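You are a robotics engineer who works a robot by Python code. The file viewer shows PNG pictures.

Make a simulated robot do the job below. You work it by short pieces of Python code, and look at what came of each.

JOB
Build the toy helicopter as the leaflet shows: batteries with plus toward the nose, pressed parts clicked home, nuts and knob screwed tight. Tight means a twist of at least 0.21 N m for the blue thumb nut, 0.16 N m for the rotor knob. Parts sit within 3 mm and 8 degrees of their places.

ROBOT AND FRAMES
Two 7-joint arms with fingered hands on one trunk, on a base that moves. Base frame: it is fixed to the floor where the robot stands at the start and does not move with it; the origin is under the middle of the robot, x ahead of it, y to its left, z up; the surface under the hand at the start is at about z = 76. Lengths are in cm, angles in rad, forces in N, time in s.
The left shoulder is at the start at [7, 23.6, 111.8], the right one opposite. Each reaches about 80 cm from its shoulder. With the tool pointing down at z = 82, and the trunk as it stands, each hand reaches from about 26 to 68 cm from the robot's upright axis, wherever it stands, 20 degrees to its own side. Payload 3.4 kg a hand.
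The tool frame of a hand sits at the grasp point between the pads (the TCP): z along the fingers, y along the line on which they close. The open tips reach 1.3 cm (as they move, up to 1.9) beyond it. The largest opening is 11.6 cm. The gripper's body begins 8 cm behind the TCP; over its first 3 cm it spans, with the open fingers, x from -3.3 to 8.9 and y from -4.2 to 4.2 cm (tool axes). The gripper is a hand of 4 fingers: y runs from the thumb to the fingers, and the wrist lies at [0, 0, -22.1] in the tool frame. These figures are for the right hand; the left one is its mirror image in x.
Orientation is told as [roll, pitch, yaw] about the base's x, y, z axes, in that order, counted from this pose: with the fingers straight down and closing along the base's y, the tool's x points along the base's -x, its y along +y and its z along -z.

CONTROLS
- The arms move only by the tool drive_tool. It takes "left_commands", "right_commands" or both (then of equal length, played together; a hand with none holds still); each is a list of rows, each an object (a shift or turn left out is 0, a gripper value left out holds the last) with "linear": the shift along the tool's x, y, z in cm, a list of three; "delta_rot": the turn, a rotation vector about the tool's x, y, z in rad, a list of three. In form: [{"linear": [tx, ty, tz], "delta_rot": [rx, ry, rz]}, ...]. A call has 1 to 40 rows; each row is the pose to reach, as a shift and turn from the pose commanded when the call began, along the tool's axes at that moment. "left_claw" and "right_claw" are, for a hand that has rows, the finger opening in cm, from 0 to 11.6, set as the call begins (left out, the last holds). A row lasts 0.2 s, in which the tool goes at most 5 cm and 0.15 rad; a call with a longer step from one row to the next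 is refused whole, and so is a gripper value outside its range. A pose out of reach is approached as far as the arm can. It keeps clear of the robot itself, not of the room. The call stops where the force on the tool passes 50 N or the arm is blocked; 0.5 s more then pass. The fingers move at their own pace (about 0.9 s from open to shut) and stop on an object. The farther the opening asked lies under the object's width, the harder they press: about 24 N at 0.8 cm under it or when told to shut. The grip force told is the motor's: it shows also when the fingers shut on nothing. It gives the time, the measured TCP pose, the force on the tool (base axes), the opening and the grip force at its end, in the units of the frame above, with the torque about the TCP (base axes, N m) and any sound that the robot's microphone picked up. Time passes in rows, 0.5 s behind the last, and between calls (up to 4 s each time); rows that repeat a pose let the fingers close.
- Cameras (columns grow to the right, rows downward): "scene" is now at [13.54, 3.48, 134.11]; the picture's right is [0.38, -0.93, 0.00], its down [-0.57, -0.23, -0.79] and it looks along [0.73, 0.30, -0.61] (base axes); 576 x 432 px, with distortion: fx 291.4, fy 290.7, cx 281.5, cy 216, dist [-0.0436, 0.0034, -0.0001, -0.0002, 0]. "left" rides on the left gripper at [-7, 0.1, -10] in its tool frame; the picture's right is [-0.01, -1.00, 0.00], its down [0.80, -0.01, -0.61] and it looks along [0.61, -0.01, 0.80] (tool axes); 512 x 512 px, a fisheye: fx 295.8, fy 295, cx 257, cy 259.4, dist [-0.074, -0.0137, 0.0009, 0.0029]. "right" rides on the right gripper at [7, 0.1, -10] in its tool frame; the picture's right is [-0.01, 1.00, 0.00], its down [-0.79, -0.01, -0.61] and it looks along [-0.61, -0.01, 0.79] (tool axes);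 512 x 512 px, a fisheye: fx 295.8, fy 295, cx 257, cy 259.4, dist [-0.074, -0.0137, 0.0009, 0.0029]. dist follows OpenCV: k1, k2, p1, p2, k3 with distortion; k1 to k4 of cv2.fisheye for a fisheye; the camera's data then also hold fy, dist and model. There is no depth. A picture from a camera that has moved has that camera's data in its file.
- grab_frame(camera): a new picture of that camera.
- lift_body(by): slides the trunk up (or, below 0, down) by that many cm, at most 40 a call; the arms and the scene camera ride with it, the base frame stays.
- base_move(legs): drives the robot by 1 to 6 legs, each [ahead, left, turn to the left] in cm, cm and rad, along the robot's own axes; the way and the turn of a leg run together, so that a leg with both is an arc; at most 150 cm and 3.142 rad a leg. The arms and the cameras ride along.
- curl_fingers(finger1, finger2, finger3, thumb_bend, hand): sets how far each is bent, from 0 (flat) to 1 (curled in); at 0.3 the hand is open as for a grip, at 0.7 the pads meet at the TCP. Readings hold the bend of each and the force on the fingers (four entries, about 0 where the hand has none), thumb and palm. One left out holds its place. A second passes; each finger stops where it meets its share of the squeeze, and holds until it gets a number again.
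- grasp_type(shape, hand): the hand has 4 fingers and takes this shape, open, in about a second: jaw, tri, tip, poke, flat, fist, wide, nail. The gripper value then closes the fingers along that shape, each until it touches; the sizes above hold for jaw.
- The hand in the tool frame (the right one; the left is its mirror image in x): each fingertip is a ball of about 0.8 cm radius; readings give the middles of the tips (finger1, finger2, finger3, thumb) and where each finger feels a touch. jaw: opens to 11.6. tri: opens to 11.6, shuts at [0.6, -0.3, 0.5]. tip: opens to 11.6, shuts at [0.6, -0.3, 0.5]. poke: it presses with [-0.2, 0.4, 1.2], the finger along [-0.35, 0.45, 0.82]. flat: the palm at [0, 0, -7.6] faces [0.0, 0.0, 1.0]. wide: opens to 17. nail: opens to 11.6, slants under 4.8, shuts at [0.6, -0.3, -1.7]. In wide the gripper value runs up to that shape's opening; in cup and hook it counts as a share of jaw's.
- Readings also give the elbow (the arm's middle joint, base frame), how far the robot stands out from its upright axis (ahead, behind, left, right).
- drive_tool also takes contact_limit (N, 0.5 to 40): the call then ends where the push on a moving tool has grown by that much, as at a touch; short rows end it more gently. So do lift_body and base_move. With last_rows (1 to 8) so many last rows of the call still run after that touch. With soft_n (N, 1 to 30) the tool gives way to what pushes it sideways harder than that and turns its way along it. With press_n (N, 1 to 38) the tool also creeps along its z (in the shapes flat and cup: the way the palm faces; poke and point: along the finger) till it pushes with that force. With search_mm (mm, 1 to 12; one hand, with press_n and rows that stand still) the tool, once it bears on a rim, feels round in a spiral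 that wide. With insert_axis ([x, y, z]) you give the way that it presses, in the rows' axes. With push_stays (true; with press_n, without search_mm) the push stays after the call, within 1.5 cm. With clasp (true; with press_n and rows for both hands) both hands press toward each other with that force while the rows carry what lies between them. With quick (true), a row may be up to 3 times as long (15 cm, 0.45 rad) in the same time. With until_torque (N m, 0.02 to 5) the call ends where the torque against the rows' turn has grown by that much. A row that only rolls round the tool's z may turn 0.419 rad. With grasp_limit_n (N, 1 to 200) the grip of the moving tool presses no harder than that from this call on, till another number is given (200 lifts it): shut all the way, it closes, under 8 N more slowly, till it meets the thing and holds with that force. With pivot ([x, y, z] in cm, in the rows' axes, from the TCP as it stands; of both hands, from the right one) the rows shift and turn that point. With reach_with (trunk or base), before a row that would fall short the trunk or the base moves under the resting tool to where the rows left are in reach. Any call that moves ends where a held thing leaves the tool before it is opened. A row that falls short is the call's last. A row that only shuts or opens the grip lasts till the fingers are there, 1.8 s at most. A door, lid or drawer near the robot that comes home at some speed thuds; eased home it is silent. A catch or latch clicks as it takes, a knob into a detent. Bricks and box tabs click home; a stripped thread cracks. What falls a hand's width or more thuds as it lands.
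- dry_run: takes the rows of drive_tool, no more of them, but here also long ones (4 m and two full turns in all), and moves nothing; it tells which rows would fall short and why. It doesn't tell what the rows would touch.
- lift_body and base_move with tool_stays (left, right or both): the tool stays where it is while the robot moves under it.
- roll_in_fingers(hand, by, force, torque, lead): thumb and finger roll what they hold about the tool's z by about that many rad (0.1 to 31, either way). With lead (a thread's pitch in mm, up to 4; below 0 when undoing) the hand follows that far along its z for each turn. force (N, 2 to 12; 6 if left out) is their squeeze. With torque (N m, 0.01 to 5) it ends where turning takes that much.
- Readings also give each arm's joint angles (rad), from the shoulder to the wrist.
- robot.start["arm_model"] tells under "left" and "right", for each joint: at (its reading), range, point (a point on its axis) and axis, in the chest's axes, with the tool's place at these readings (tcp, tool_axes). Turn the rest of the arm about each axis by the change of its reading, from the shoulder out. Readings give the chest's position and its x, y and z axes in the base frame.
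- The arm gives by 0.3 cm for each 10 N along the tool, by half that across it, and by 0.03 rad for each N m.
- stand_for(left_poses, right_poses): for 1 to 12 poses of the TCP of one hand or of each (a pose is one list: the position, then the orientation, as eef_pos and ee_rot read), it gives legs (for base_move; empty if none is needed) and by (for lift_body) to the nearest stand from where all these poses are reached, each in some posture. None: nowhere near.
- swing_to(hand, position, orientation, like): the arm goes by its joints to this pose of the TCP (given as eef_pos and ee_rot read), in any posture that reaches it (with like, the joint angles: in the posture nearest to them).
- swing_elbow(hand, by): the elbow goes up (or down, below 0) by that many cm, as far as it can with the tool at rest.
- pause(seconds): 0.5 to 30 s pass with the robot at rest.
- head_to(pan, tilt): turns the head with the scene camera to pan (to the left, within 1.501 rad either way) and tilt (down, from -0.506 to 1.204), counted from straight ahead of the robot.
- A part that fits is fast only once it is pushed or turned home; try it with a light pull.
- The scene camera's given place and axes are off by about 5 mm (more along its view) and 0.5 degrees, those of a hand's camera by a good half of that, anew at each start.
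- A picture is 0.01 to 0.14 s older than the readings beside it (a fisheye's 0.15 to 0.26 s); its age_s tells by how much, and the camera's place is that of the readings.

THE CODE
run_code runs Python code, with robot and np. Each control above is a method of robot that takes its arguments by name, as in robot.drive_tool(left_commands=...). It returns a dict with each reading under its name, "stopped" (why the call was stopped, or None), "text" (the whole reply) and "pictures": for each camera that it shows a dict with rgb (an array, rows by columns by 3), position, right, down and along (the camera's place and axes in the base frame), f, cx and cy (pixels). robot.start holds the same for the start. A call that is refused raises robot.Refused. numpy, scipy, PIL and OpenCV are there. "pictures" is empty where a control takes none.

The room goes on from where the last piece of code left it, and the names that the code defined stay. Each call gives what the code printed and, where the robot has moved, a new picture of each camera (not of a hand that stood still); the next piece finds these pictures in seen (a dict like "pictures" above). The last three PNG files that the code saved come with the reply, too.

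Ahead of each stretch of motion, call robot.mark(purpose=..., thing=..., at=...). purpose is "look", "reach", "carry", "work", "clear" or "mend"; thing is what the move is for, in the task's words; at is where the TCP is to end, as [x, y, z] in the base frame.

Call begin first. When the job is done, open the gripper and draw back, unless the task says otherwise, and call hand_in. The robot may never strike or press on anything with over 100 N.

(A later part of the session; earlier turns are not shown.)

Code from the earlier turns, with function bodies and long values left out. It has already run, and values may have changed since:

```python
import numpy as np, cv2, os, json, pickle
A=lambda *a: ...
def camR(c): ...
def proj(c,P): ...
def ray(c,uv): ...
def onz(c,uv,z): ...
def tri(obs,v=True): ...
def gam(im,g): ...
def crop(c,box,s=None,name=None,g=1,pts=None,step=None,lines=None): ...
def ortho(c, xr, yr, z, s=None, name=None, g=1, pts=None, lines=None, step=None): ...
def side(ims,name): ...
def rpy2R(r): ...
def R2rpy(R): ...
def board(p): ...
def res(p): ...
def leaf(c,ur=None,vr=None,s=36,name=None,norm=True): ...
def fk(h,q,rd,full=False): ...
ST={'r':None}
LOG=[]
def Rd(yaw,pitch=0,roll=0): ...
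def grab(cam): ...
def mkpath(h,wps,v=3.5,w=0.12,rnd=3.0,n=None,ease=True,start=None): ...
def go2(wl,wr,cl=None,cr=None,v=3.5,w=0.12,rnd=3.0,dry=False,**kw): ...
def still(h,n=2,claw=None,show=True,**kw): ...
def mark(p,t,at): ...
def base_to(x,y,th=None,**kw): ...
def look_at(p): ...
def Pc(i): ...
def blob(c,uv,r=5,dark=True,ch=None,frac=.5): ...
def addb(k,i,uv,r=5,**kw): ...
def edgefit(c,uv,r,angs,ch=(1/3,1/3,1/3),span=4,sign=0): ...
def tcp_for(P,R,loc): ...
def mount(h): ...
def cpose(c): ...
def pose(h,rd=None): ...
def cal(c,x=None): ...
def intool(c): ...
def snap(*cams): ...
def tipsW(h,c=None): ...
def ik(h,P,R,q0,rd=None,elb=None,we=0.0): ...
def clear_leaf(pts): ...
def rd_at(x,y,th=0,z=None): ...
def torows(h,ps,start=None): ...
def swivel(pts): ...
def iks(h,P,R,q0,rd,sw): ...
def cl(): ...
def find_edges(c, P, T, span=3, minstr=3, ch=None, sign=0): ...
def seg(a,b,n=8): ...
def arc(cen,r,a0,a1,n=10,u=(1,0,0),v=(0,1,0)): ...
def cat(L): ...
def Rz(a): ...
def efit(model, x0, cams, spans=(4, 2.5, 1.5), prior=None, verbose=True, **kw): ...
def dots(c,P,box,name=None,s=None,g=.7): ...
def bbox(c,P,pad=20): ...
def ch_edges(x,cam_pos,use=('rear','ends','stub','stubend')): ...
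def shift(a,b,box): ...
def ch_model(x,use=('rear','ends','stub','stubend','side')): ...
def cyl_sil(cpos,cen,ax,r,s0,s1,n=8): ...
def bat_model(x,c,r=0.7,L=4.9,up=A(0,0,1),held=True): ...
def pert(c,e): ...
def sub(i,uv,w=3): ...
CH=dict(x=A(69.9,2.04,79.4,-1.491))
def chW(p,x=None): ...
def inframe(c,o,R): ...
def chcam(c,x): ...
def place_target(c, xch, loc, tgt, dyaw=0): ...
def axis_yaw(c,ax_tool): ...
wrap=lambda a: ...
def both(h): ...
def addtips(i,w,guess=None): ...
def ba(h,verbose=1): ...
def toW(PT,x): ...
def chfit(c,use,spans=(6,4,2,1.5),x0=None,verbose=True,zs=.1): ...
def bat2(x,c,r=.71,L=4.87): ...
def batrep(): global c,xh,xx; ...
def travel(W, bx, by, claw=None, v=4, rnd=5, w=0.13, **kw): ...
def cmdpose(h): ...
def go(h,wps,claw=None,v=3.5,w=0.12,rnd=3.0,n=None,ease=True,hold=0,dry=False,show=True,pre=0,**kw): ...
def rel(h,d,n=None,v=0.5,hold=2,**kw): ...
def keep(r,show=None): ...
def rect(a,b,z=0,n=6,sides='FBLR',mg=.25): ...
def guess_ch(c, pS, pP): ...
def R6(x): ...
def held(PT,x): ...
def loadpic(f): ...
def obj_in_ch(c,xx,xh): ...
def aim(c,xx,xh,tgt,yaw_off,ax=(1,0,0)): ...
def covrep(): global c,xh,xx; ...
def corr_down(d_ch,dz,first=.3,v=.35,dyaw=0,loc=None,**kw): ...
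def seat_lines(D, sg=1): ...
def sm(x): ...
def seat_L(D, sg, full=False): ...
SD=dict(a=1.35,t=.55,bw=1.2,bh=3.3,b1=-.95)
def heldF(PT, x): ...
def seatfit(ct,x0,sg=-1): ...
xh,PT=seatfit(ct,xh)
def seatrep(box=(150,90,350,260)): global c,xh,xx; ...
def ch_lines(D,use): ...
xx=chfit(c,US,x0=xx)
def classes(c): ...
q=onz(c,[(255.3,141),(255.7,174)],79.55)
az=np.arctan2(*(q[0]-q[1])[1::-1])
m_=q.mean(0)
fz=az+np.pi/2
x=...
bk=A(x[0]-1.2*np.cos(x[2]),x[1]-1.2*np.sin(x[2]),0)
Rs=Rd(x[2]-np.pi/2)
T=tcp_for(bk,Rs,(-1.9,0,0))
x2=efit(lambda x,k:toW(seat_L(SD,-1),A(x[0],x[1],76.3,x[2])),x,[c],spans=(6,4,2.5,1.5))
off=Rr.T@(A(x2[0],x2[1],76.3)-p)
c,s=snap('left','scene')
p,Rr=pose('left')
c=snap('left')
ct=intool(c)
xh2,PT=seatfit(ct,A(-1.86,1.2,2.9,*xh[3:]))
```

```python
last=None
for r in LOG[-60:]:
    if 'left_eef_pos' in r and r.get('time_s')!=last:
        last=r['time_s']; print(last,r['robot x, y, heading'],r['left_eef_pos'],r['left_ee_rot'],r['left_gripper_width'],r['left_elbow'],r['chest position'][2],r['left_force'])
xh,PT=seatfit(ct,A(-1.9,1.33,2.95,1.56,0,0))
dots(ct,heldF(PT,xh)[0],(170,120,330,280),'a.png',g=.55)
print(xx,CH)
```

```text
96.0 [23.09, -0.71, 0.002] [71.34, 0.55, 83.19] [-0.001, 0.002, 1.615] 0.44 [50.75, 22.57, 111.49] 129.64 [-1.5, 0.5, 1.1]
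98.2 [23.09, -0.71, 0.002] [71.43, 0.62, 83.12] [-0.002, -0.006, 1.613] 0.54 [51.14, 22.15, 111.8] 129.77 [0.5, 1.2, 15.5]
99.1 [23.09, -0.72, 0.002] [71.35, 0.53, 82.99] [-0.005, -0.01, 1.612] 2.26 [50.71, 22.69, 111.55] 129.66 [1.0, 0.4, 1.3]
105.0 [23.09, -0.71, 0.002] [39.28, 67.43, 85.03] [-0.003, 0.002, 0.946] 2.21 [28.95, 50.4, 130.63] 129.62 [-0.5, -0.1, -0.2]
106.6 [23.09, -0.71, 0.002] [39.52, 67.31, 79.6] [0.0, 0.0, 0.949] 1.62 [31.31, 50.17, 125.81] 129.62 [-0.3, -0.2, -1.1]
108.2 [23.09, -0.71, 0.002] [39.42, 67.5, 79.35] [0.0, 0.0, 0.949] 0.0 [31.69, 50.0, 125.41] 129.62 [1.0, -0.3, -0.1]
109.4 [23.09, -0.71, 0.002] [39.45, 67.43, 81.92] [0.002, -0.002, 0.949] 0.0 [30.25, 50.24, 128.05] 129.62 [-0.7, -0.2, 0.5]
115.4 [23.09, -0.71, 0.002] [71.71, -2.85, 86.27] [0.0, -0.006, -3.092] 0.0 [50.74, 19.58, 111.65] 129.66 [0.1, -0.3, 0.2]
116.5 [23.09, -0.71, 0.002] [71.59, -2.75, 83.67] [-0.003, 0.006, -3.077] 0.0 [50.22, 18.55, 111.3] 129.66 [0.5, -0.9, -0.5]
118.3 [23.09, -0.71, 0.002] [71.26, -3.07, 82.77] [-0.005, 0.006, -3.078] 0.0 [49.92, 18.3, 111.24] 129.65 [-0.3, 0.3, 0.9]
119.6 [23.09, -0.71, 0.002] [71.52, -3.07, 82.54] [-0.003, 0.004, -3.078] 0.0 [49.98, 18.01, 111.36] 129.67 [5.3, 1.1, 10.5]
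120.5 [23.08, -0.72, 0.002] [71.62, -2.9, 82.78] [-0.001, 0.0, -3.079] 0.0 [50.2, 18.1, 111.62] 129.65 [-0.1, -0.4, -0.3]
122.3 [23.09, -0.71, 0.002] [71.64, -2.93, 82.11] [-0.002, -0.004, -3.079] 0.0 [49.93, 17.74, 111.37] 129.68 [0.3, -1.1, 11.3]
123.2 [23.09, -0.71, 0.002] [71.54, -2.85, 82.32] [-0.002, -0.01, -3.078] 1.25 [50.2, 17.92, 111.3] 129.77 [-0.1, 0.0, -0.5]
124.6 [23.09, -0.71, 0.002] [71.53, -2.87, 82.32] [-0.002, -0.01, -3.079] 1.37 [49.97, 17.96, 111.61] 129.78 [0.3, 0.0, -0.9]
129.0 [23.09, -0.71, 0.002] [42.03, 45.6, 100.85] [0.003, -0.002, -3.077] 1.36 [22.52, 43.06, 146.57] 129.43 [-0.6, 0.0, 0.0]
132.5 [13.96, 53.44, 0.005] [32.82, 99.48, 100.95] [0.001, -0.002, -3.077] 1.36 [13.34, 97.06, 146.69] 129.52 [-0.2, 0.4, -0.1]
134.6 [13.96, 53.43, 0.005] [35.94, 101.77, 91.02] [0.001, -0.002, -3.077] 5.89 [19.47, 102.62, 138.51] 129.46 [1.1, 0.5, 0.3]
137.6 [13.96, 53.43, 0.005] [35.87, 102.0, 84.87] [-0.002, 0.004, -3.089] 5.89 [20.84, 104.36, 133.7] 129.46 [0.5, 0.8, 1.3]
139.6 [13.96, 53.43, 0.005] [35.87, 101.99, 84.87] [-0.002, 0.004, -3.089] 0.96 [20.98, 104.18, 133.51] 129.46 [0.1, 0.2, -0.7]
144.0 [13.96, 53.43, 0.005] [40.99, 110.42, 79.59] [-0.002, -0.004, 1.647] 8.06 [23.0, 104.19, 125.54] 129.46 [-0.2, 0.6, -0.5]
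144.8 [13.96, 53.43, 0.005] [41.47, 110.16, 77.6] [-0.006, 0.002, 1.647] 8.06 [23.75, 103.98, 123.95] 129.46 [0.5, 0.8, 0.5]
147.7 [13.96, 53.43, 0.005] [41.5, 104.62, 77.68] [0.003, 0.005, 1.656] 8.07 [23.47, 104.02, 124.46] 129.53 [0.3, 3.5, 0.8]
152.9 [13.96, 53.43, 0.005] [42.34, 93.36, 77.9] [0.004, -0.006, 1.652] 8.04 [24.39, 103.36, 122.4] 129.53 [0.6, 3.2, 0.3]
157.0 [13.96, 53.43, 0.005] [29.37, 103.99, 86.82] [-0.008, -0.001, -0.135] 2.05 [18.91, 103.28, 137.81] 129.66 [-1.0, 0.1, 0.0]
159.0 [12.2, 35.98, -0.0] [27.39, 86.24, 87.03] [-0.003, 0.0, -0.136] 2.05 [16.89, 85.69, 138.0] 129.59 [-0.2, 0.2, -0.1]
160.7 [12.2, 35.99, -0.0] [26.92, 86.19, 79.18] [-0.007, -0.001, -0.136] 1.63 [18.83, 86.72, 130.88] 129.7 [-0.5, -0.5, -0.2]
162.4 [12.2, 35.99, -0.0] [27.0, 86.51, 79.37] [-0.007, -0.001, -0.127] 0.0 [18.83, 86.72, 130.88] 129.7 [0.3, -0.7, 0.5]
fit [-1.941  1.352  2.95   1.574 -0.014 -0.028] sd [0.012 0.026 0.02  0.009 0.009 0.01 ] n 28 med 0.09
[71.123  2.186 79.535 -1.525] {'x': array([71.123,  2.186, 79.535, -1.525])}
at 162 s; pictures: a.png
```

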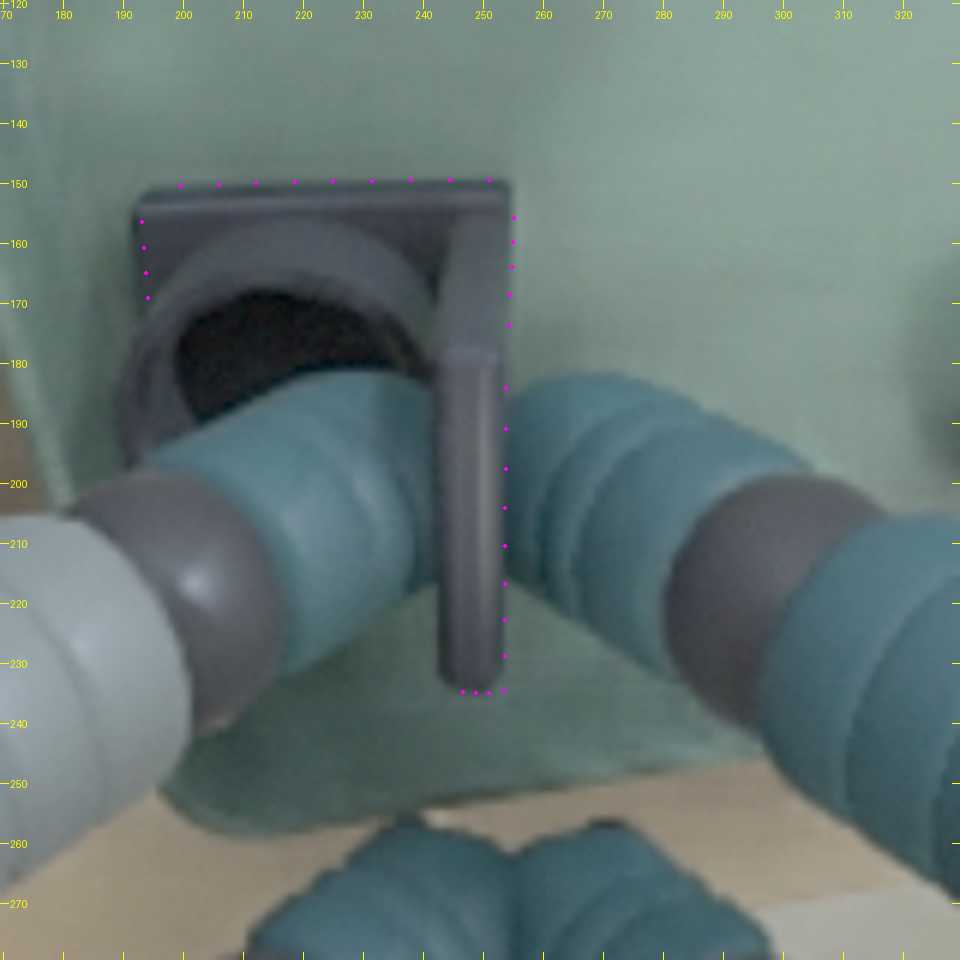

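```python
Rn=Rd(3.19); tgt=chW((6.6,1.85,0))-Rn@xh[:3]; print(tgt)
mark('carry','second seat',tgt)
p,Rr=pose('left')
r=go('left',[(p+A(0,0,2.5),Rr),(p+A(0.5,-1,8.5),Rr)],v=2.2,rnd=1,hold=1)
c=snap('left')
crop(c,(0,0,512,512),s=2,name='a.png',g=.7)
print(cl())
```

```text
[75.146 -2.879 82.485]
t 164.2 | base [12.2, 35.99, -0.0] chest z 129.7 
  left [27.53, 85.46, 87.7] [-0.007, -0.001, -0.127] F [-0.5, -0.3, -0.3] T [-0.01, -0.03, 0.01] w 0.0 gf 11.9 ff [11.1, 0.0, 0.1, 0.0, 11.1, 0.0] tip
    tips [[-1.94, 1.02, 0.4], [1.91, 0.44, 0.38], [1.92, -0.64, 0.26], [-1.85, -0.47, 0.38]] q [0.237, 2.014, -1.457, 2.103, -1.763, 0.344, -1.443] elb [17.43, 85.37, 138.71]
  > left_touch: [[-1.97, 0.37, 0.37], -, -, [-1.8, 0.03, 0.37]]
pic left 80 pose [27.671 85.454 87.658] [-0.006 -0.001 -0.129]
46.8
at 164 s; pictures: scene, left, a.png
```

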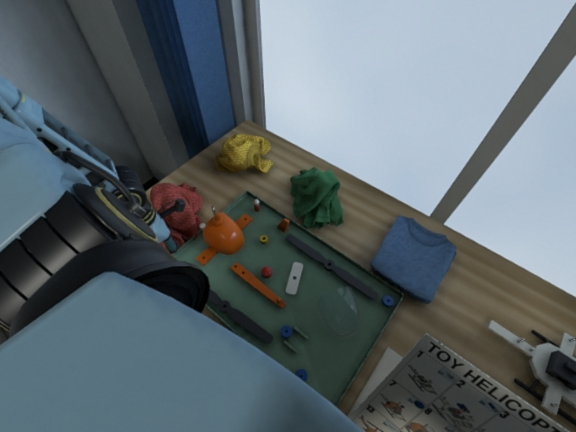

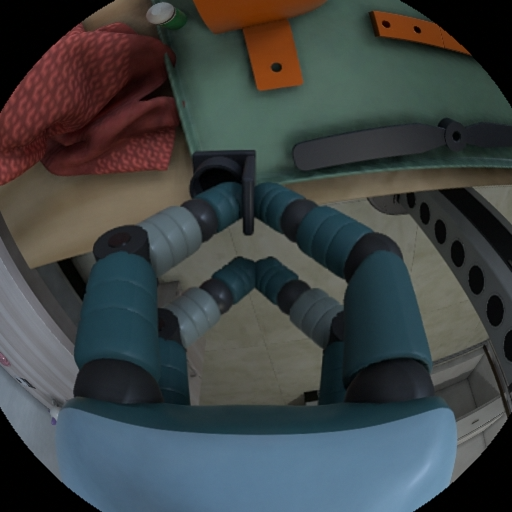

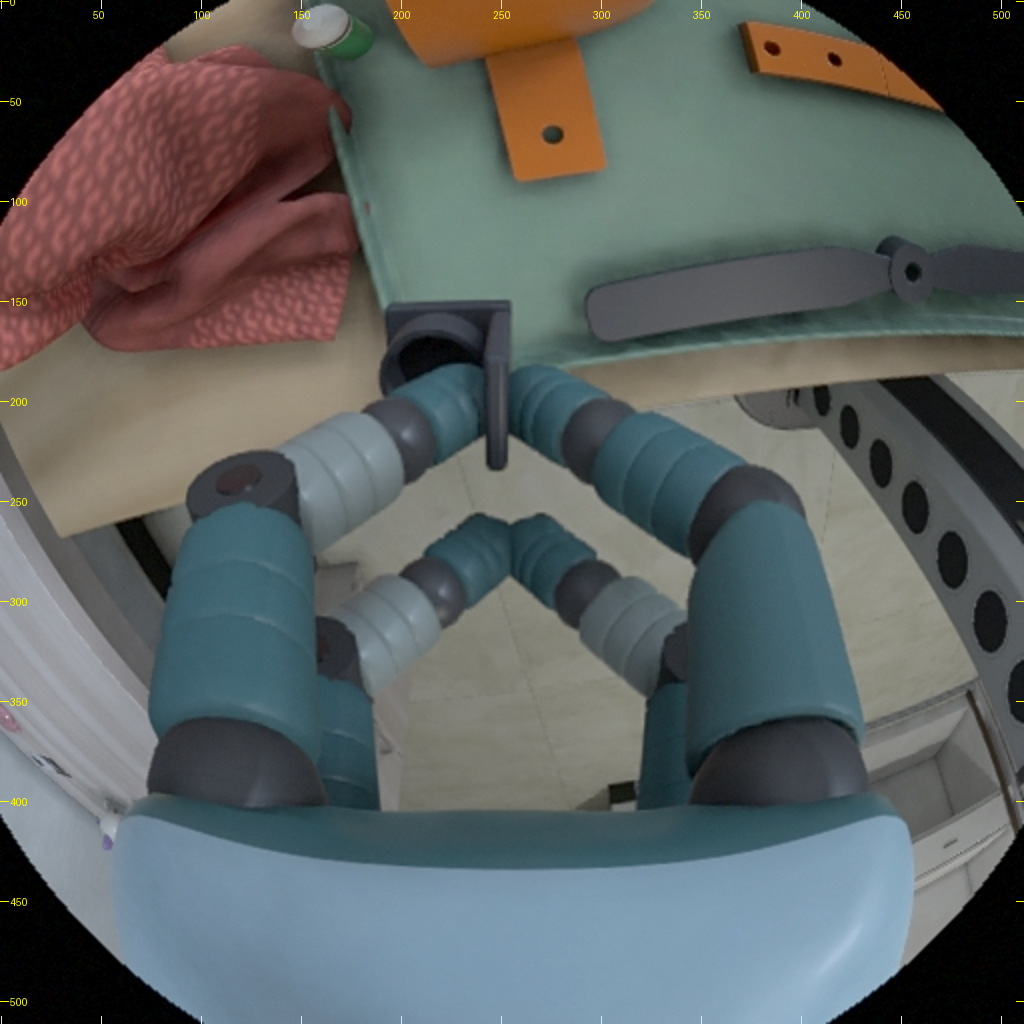

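```python
r=base_to(23,-0.7,0); print(cl())
c,s=snap('left','scene')
W=[(A(60,41,93),Rd(1.35)),(A(71,14,92),Rd(2.55)),(A(75.2,-2.7,88),Rd(3.19)),(A(75.2,-2.7,84.6),Rd(3.19))]
go('left',W,dry=True,v=4,rnd=4,w=.13)
crop(c,(0,0,512,512),s=2,name='a.png',g=.7)
```

```text
t 167.4 | base [22.97, -0.61, 0.011] chest z 129.63 
  left [38.34, 48.94, 87.72] [-0.007, 0.0, -0.123] F [0.2, 1.0, -0.5] T [-0.01, -0.03, 0.0] w 0.0 gf 11.8 ff [11.3, 0.0, 0.1, 0.0, 11.3, 0.0] tip
  right [74.24, -25.58, 113.9] [-0.002, -0.001, 0.009] F [0.5, 0.1, 0.7] T [0.02, -0.01, -0.03] w 11.61 gf 0.1 ff [0.1, 0.1, 0.0, 0.0, 0.1, 0.0] jaw
  > left_touch: [[-1.85, 0.39, 0.39], -, -, [-1.86, -0.09, 0.38]]
19.7
pic left 81 pose [38.438 49.025 87.729] [-0.007  0.001 -0.121]
pic scene 82
dry 28 every row is in reach
at 167 s; pictures: scene, right, left, a.png
```

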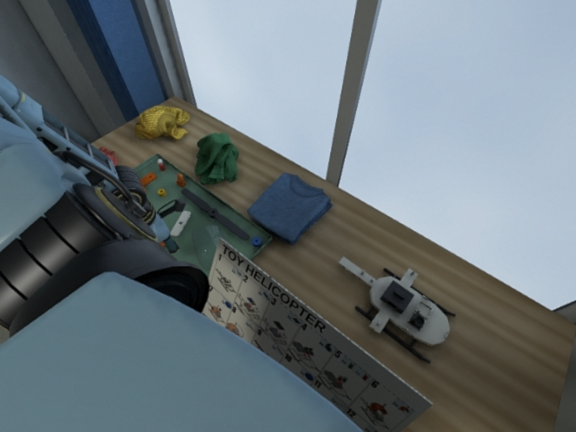

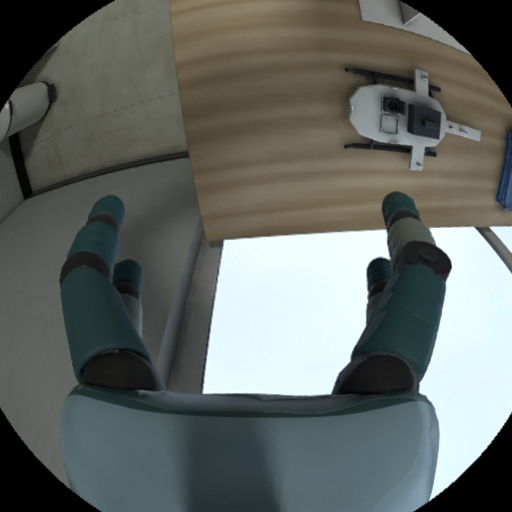

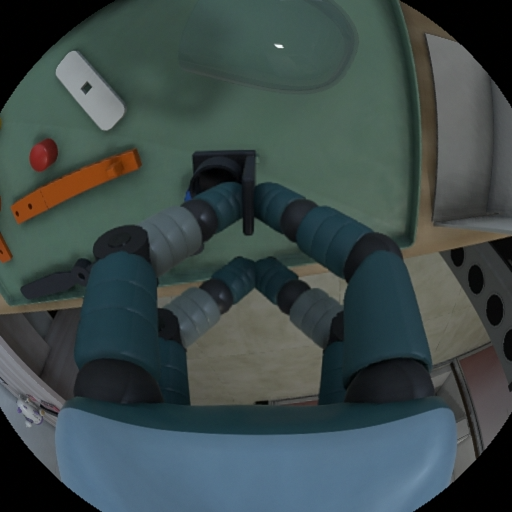

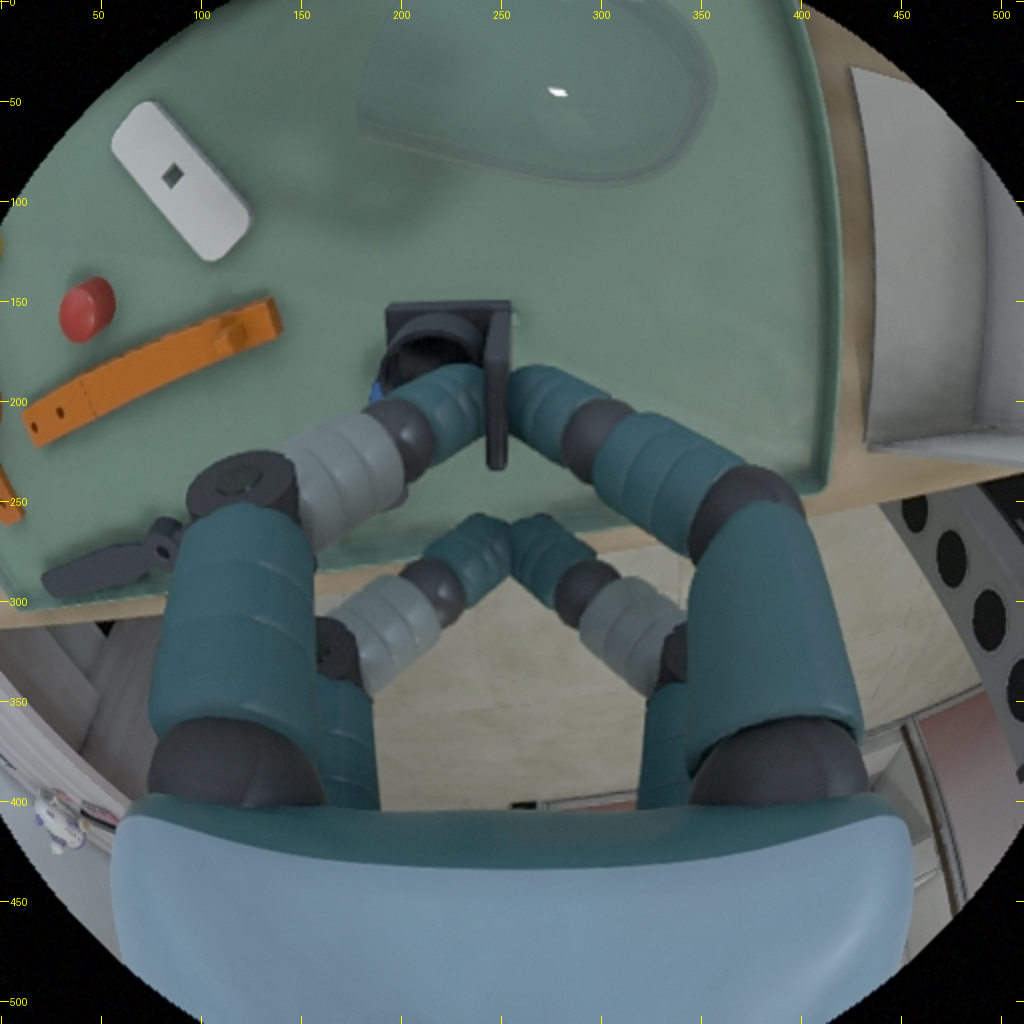

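```python
r=go('left',W,v=4,rnd=3,w=.13,hold=2); print(cl())
o,Ro=seatrep()
crop(c,(0,0,512,512),s=2,name='b.png',g=.7)
```

```text
t 174.5 | base [22.97, -0.61, 0.011] chest z 129.61 
  left [74.88, -2.76, 84.42] [0.0, 0.002, -3.091] F [0.2, 0.4, -0.2] T [0.0, -0.03, 0.01] w 0.0 gf 12.0 ff [11.3, 0.0, 0.0, 0.0, 11.4, 0.0] tip
    tips [[-1.95, 0.89, 0.42], [1.91, 0.44, 0.38], [1.92, -0.64, 0.26], [-1.95, -0.59, 0.35]] q [0.902, -0.164, -1.072, 0.691, -2.436, 1.391, 2.37] elb [52.07, 16.2, 114.28]
  > left_mean force: [0.34, 0.11, -0.61]
  > left_touch: [[-1.89, 0.32, 0.35], -, -, [-1.94, -0.11, 0.38]]
12.1
pic left 83 pose [74.947 -2.863 84.435] [ 0.001  0.    -3.093]
fit [71.042  2.328 79.536 -1.525] sd [0.047 0.056 0.1   0.004] n 23 med 0.06
fit [-1.929  1.46   2.947  1.576  0.052 -0.022] sd [0.012 0.023 0.021 0.011 0.01  0.01 ] n 31 med 0.1
seat [6.831 1.741 1.953] yaw -0.0020119474745219175 cl 12.1
at 174 s; pictures: scene, left, a.png, b.png
```

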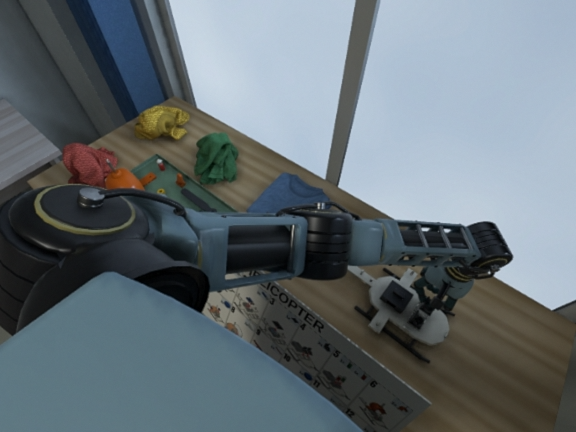

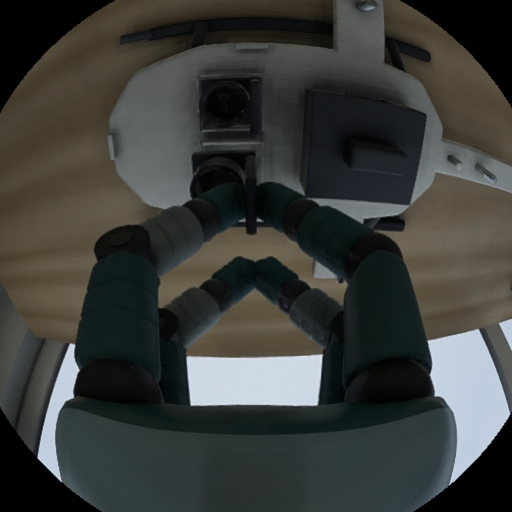

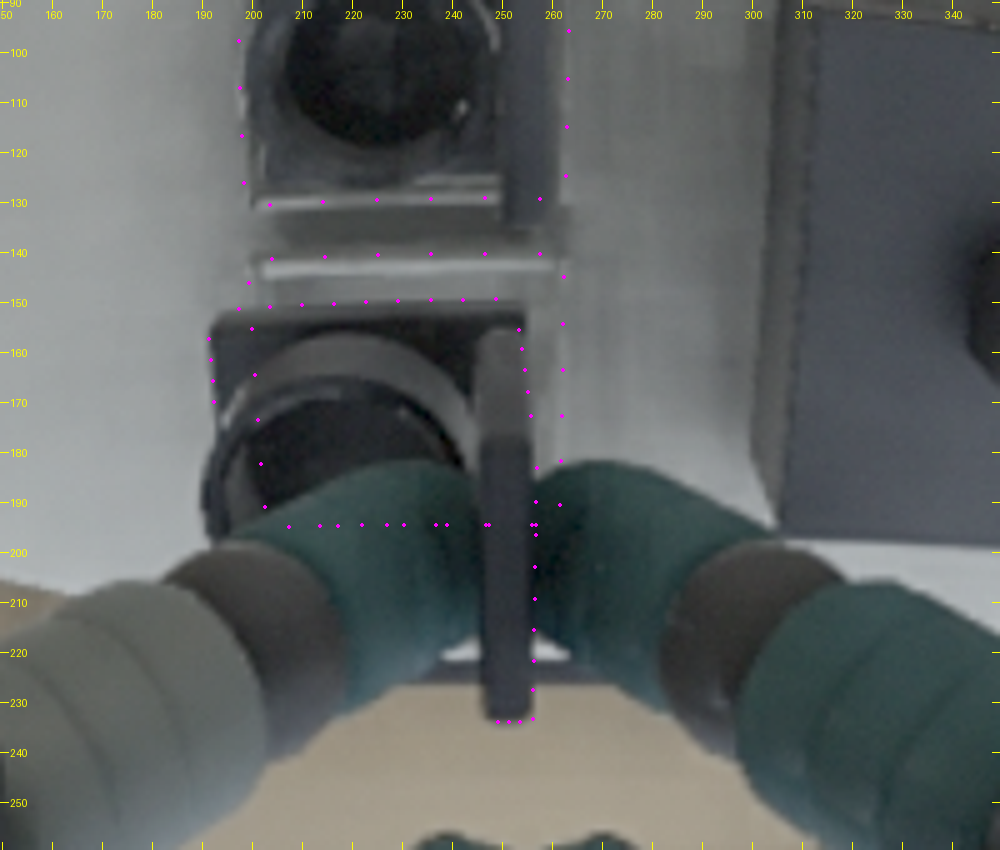

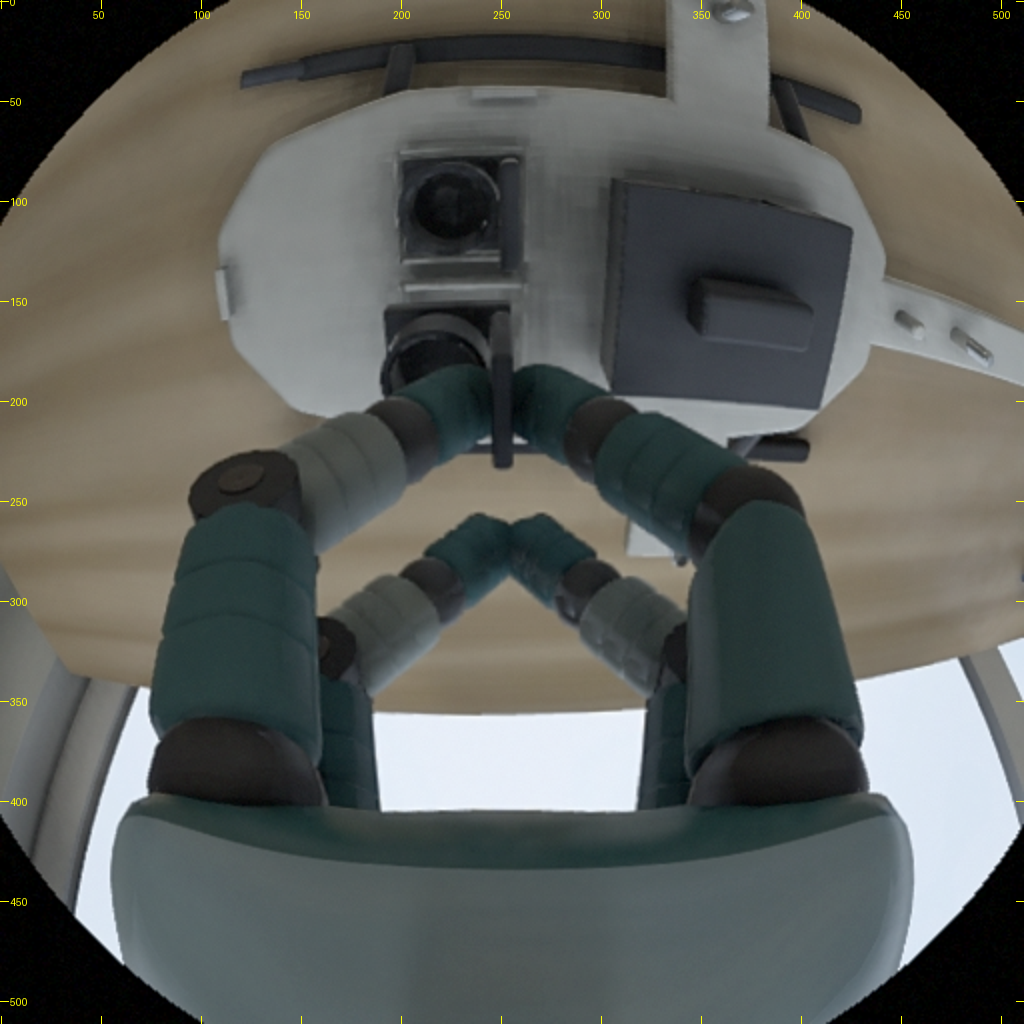

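```python
cc=chcam(c,xx)
Pf=heldF(rect(1.375,1.375,0),xh)[0]; p,Rr=cpose(c); Pch=(p+Pf@Rr.T-xx[:3])@Rz(xx[3])
ortho(cc,(3.5,9.5),(-4.5,4),.45,name='a.png',g=.5,pts=Pch)
print(Pch.mean(0))
```

```text
[6.831 1.741 1.953]
at 174 s; pictures: a.png
```

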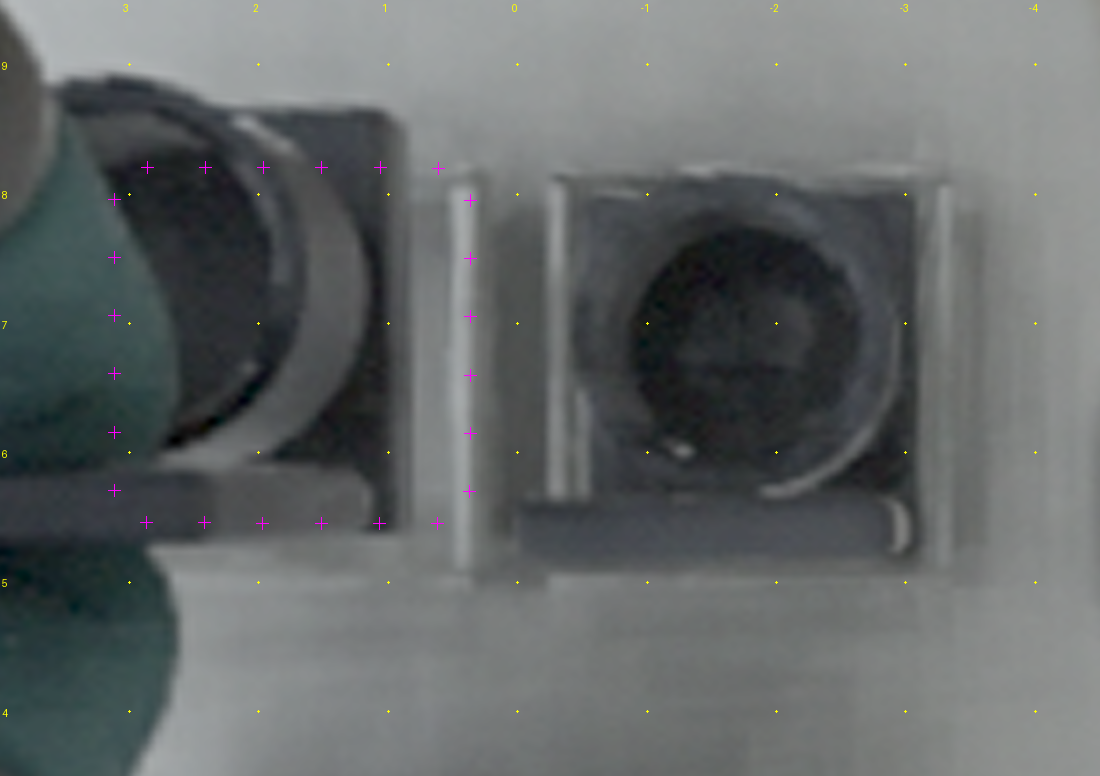

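```python
r=corr_down((6.62-o[0],1.90-o[1]),1.3,first=.4,v=.45,contact_limit=2.5)
o,Ro=seatrep()
cc=chcam(c,xx)
Pf=heldF(rect(1.375,1.375,0),xh)[0]; p,Rr=cpose(c); Pch=(p+Pf@Rr.T-xx[:3])@Rz(xx[3])
ortho(cc,(3.5,9.5),(-4.5,4),.45,name='b.png',g=.5,pts=Pch)
```

```text
t 175.8 | base [22.97, -0.61, 0.011] chest z 129.61 
  left [75.31, -2.61, 83.2] [0.0, 0.002, -3.091] F [-0.3, 0.5, -0.9] T [-0.03, 0.02, 0.0] w 0.0 gf 12.0 ff [11.3, 0.0, 0.1, 0.1, 11.3, 0.0] tip
    tips [[-1.95, 0.89, 0.42], [1.91, 0.44, 0.38], [1.92, -0.64, 0.26], [-1.95, -0.59, 0.35]] q [0.909, -0.199, -1.073, 0.595, -2.433, 1.337, 2.339] elb [51.86, 15.52, 114.7]
  > left_touch: [[-1.95, 0.31, 0.37], -, -, [-1.91, -0.13, 0.4]]
pic left 84 pose [75.03  -2.827 83.18 ] [ 0.001 -0.001 -3.094]
fit [70.897  2.155 79.513 -1.53 ] sd [0.045 0.061 0.106 0.002] n 21 med 0.09
fit [-1.93   1.47   2.947  1.581  0.037 -0.015] sd [0.013 0.019 0.02  0.011 0.007 0.01 ] n 31 med 0.1
seat [6.631 2.003 0.722] yaw -0.0035553398686138924 cl 12.4
at 176 s; pictures: scene, left, a.png, b.png
```

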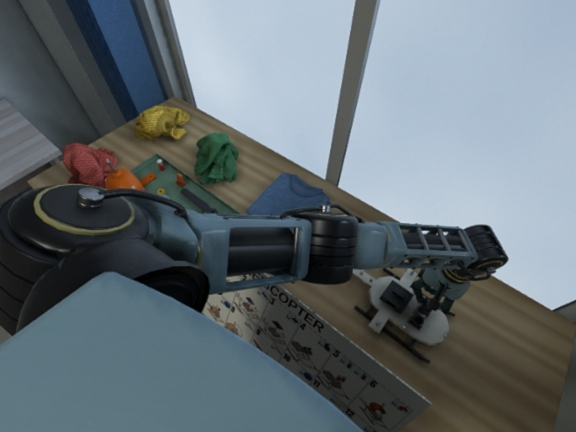

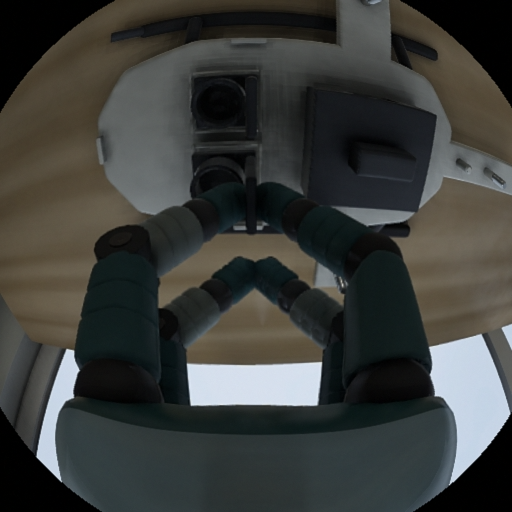

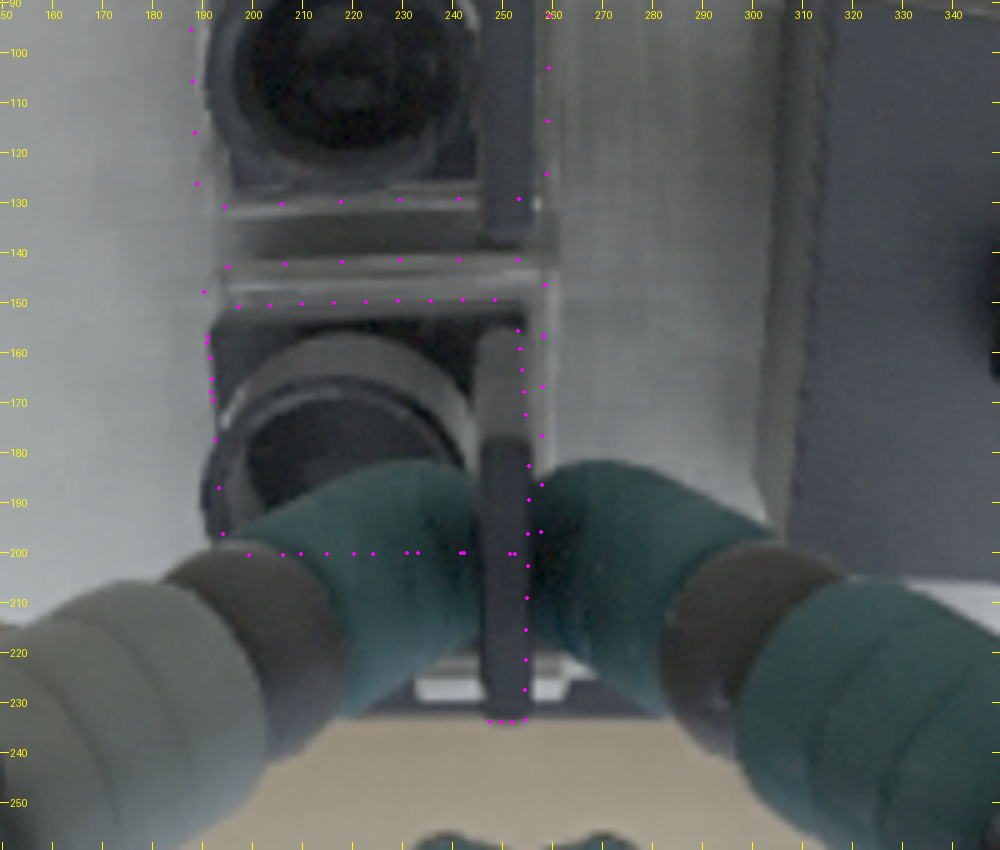

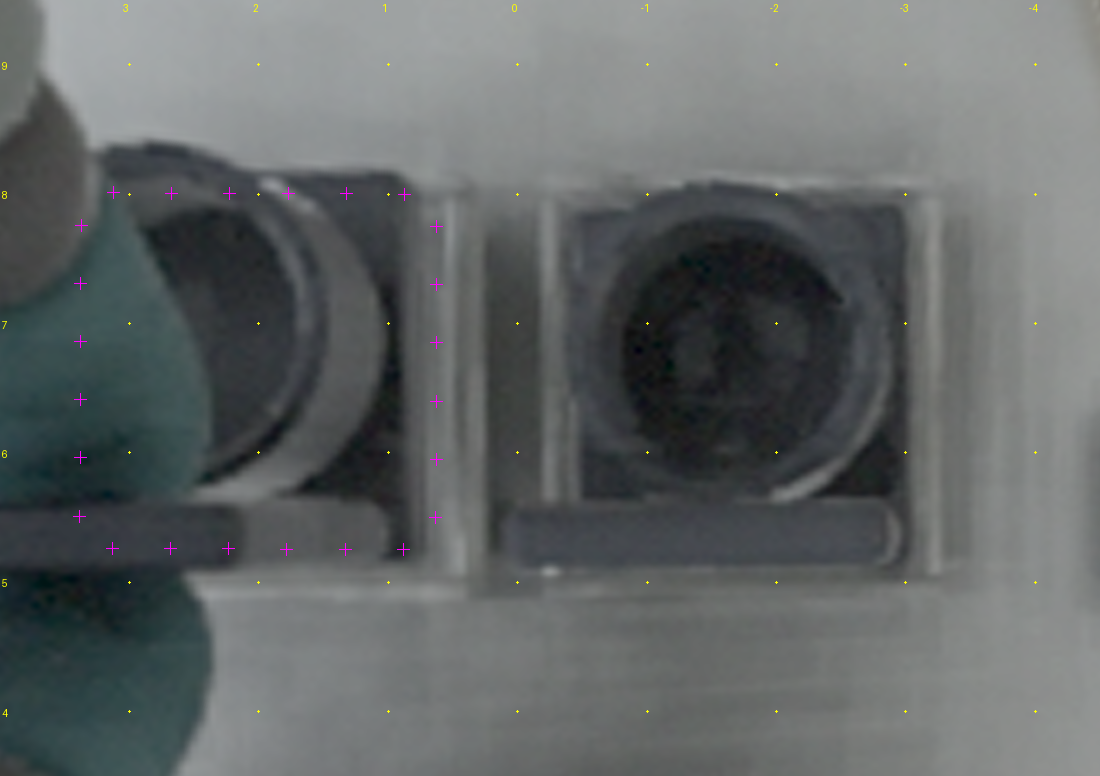

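```python
r=corr_down((-0.08,-0.04),0.8,first=.12,v=.25,contact_limit=3)
o,Ro=seatrep()
cc=chcam(c,xx)
Pf=heldF(rect(1.375,1.375,0),xh)[0]; p,Rr=cpose(c); Pch=(p+Pf@Rr.T-xx[:3])@Rz(xx[3])
ortho(cc,(3.5,9.5),(-4.5,4),.45,name='b.png',g=.5,pts=Pch)
```

```text
t 177.4 | base [22.97, -0.61, 0.011] chest z 129.61 | STOP: stopped in row 5 (left hand): the force on the tool changed by as much as was asked; the commanded pose now li
  left [75.29, -2.37, 82.73] [0.0, 0.001, -3.091] F [0.2, -0.2, 1.1] T [0.0, 0.01, 0.02] w 0.0 gf 11.5 ff [11.8, 0.0, 0.1, 0.0, 11.6, 0.0] tip
    tips [[-1.95, 0.89, 0.42], [1.91, 0.44, 0.38], [1.92, -0.64, 0.26], [-1.95, -0.59, 0.35]] q [0.916, -0.216, -1.072, 0.545, -2.429, 1.312, 2.318] elb [51.88, 14.75, 114.85]
  > left_touch: [[-1.86, 0.4, 0.45], -, -, [-1.9, -0.15, 0.37]]
pic left 85 pose [75.197 -2.545 82.608] [-0.001 -0.001 -3.092]
fit [70.907  2.165 79.473 -1.541] sd [0.054 0.076 0.126 0.003] n 21 med 0.3
fit [-2.051  1.428  2.941  1.569  0.04  -0.014] sd [0.017 0.024 0.022 0.01  0.008 0.029] n 29 med 0.13
seat [6.302 2.12  0.195] yaw 0.021209009468405822 cl 12.6
at 177 s; pictures: scene, left, a.png, b.png
```

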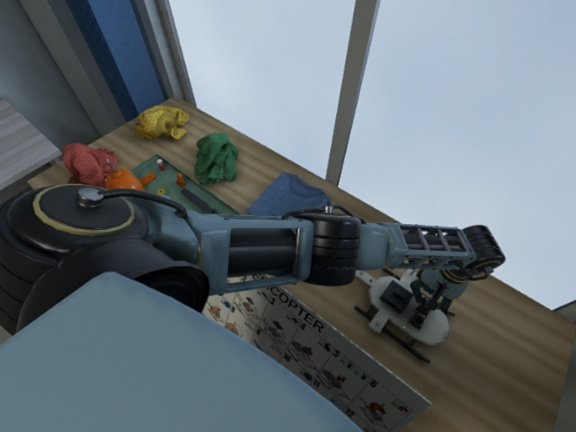

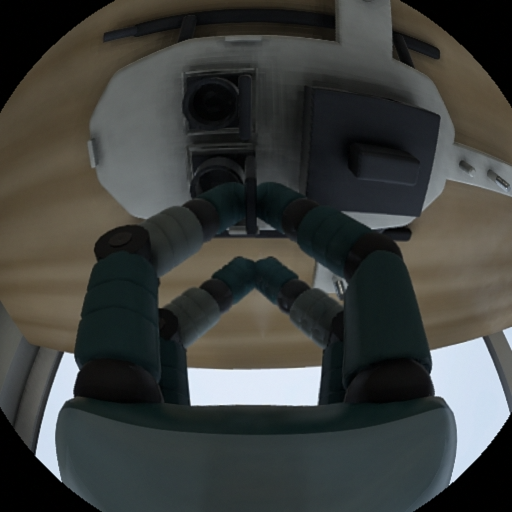

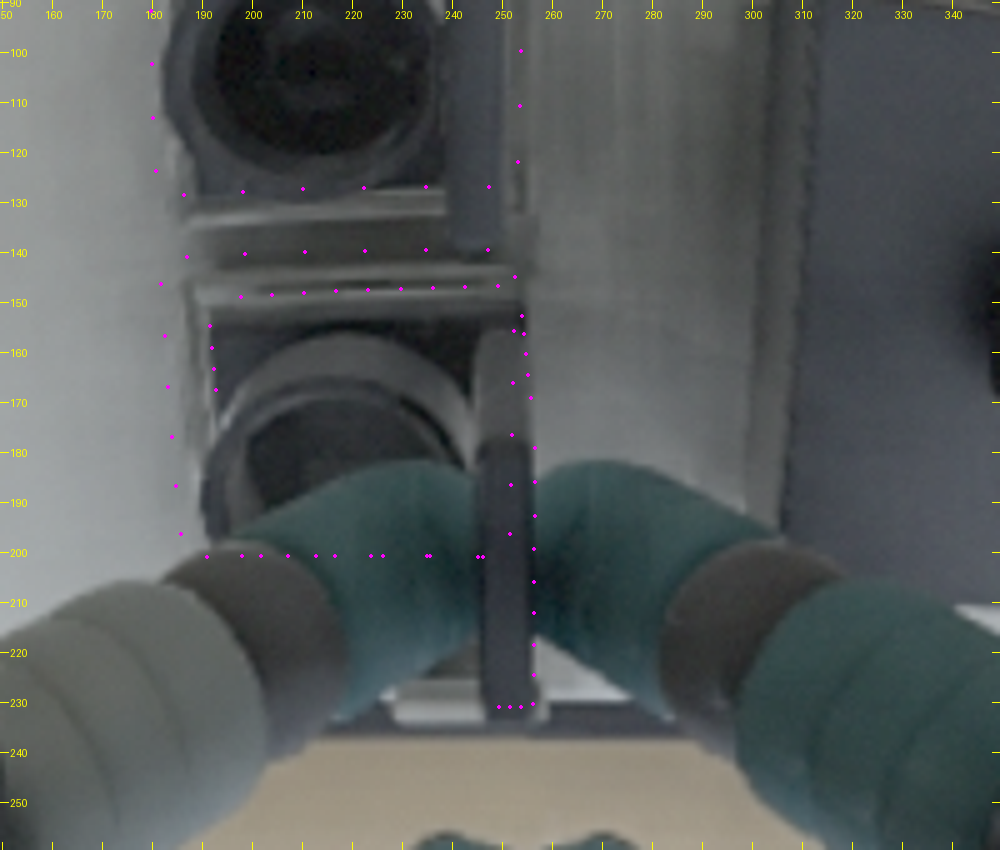

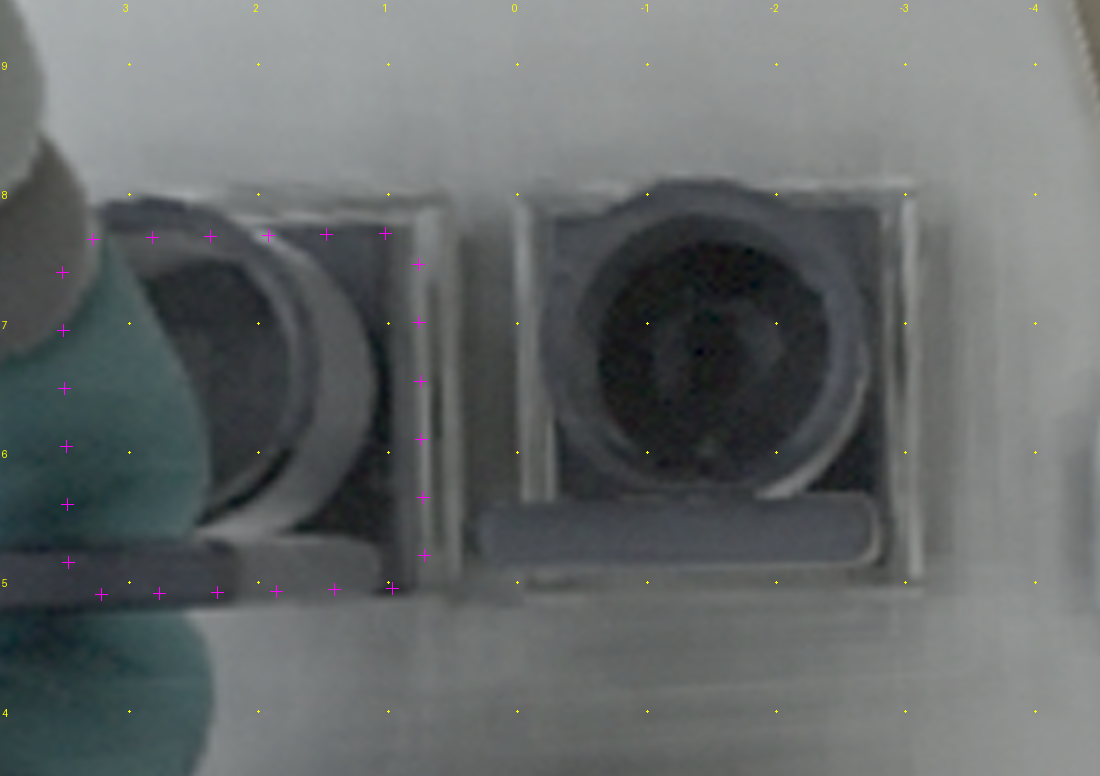

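```python
d=Rz(xx[3])@A(0.17,-0.02,0)
r=rel('left',d+A(0,0,.03),n=1,hold=3,press_n=2.5)
o,Ro=seatrep()
cc=chcam(c,xx)
ortho(cc,(3.5,9.5),(-4.5,4),.45,name='b.png',g=.5)
```

```text
t 178.6 | base [22.97, -0.61, 0.011] chest z 129.61 
  left [75.15, -2.66, 82.49] [0.0, 0.003, -3.095] F [0.6, -0.2, -0.2] T [-0.03, 0.0, 0.02] w 0.0 gf 11.6 ff [11.3, 0.0, 0.0, 0.0, 11.4, 0.0] tip
    tips [[-1.95, 0.89, 0.42], [1.91, 0.44, 0.38], [1.92, -0.64, 0.26], [-1.95, -0.59, 0.35]] q [0.918, -0.229, -1.073, 0.524, -2.429, 1.302, 2.314] elb [51.74, 14.44, 114.76]
  > left_mean force: [0.41, 0.13, -0.27]
  > left_touch: [[-1.88, 0.34, 0.34], -, -, [-1.86, -0.09, 0.42]]
pic left 86 pose [75.243 -2.849 82.53 ] [-0.002  0.001 -3.094]
fit [70.973  2.125 79.435 -1.545] sd [0.051 0.076 0.122 0.003] n 21 med 0.31
fit [-2.014  1.424  2.935  1.581  0.039 -0.037] sd [0.015 0.019 0.022 0.011 0.007 0.012] n 31 med 0.15
seat [6.544 2.161 0.155] yaw 0.011973597654825419 cl 12.6
at 179 s; pictures: scene, a.png, b.png
```

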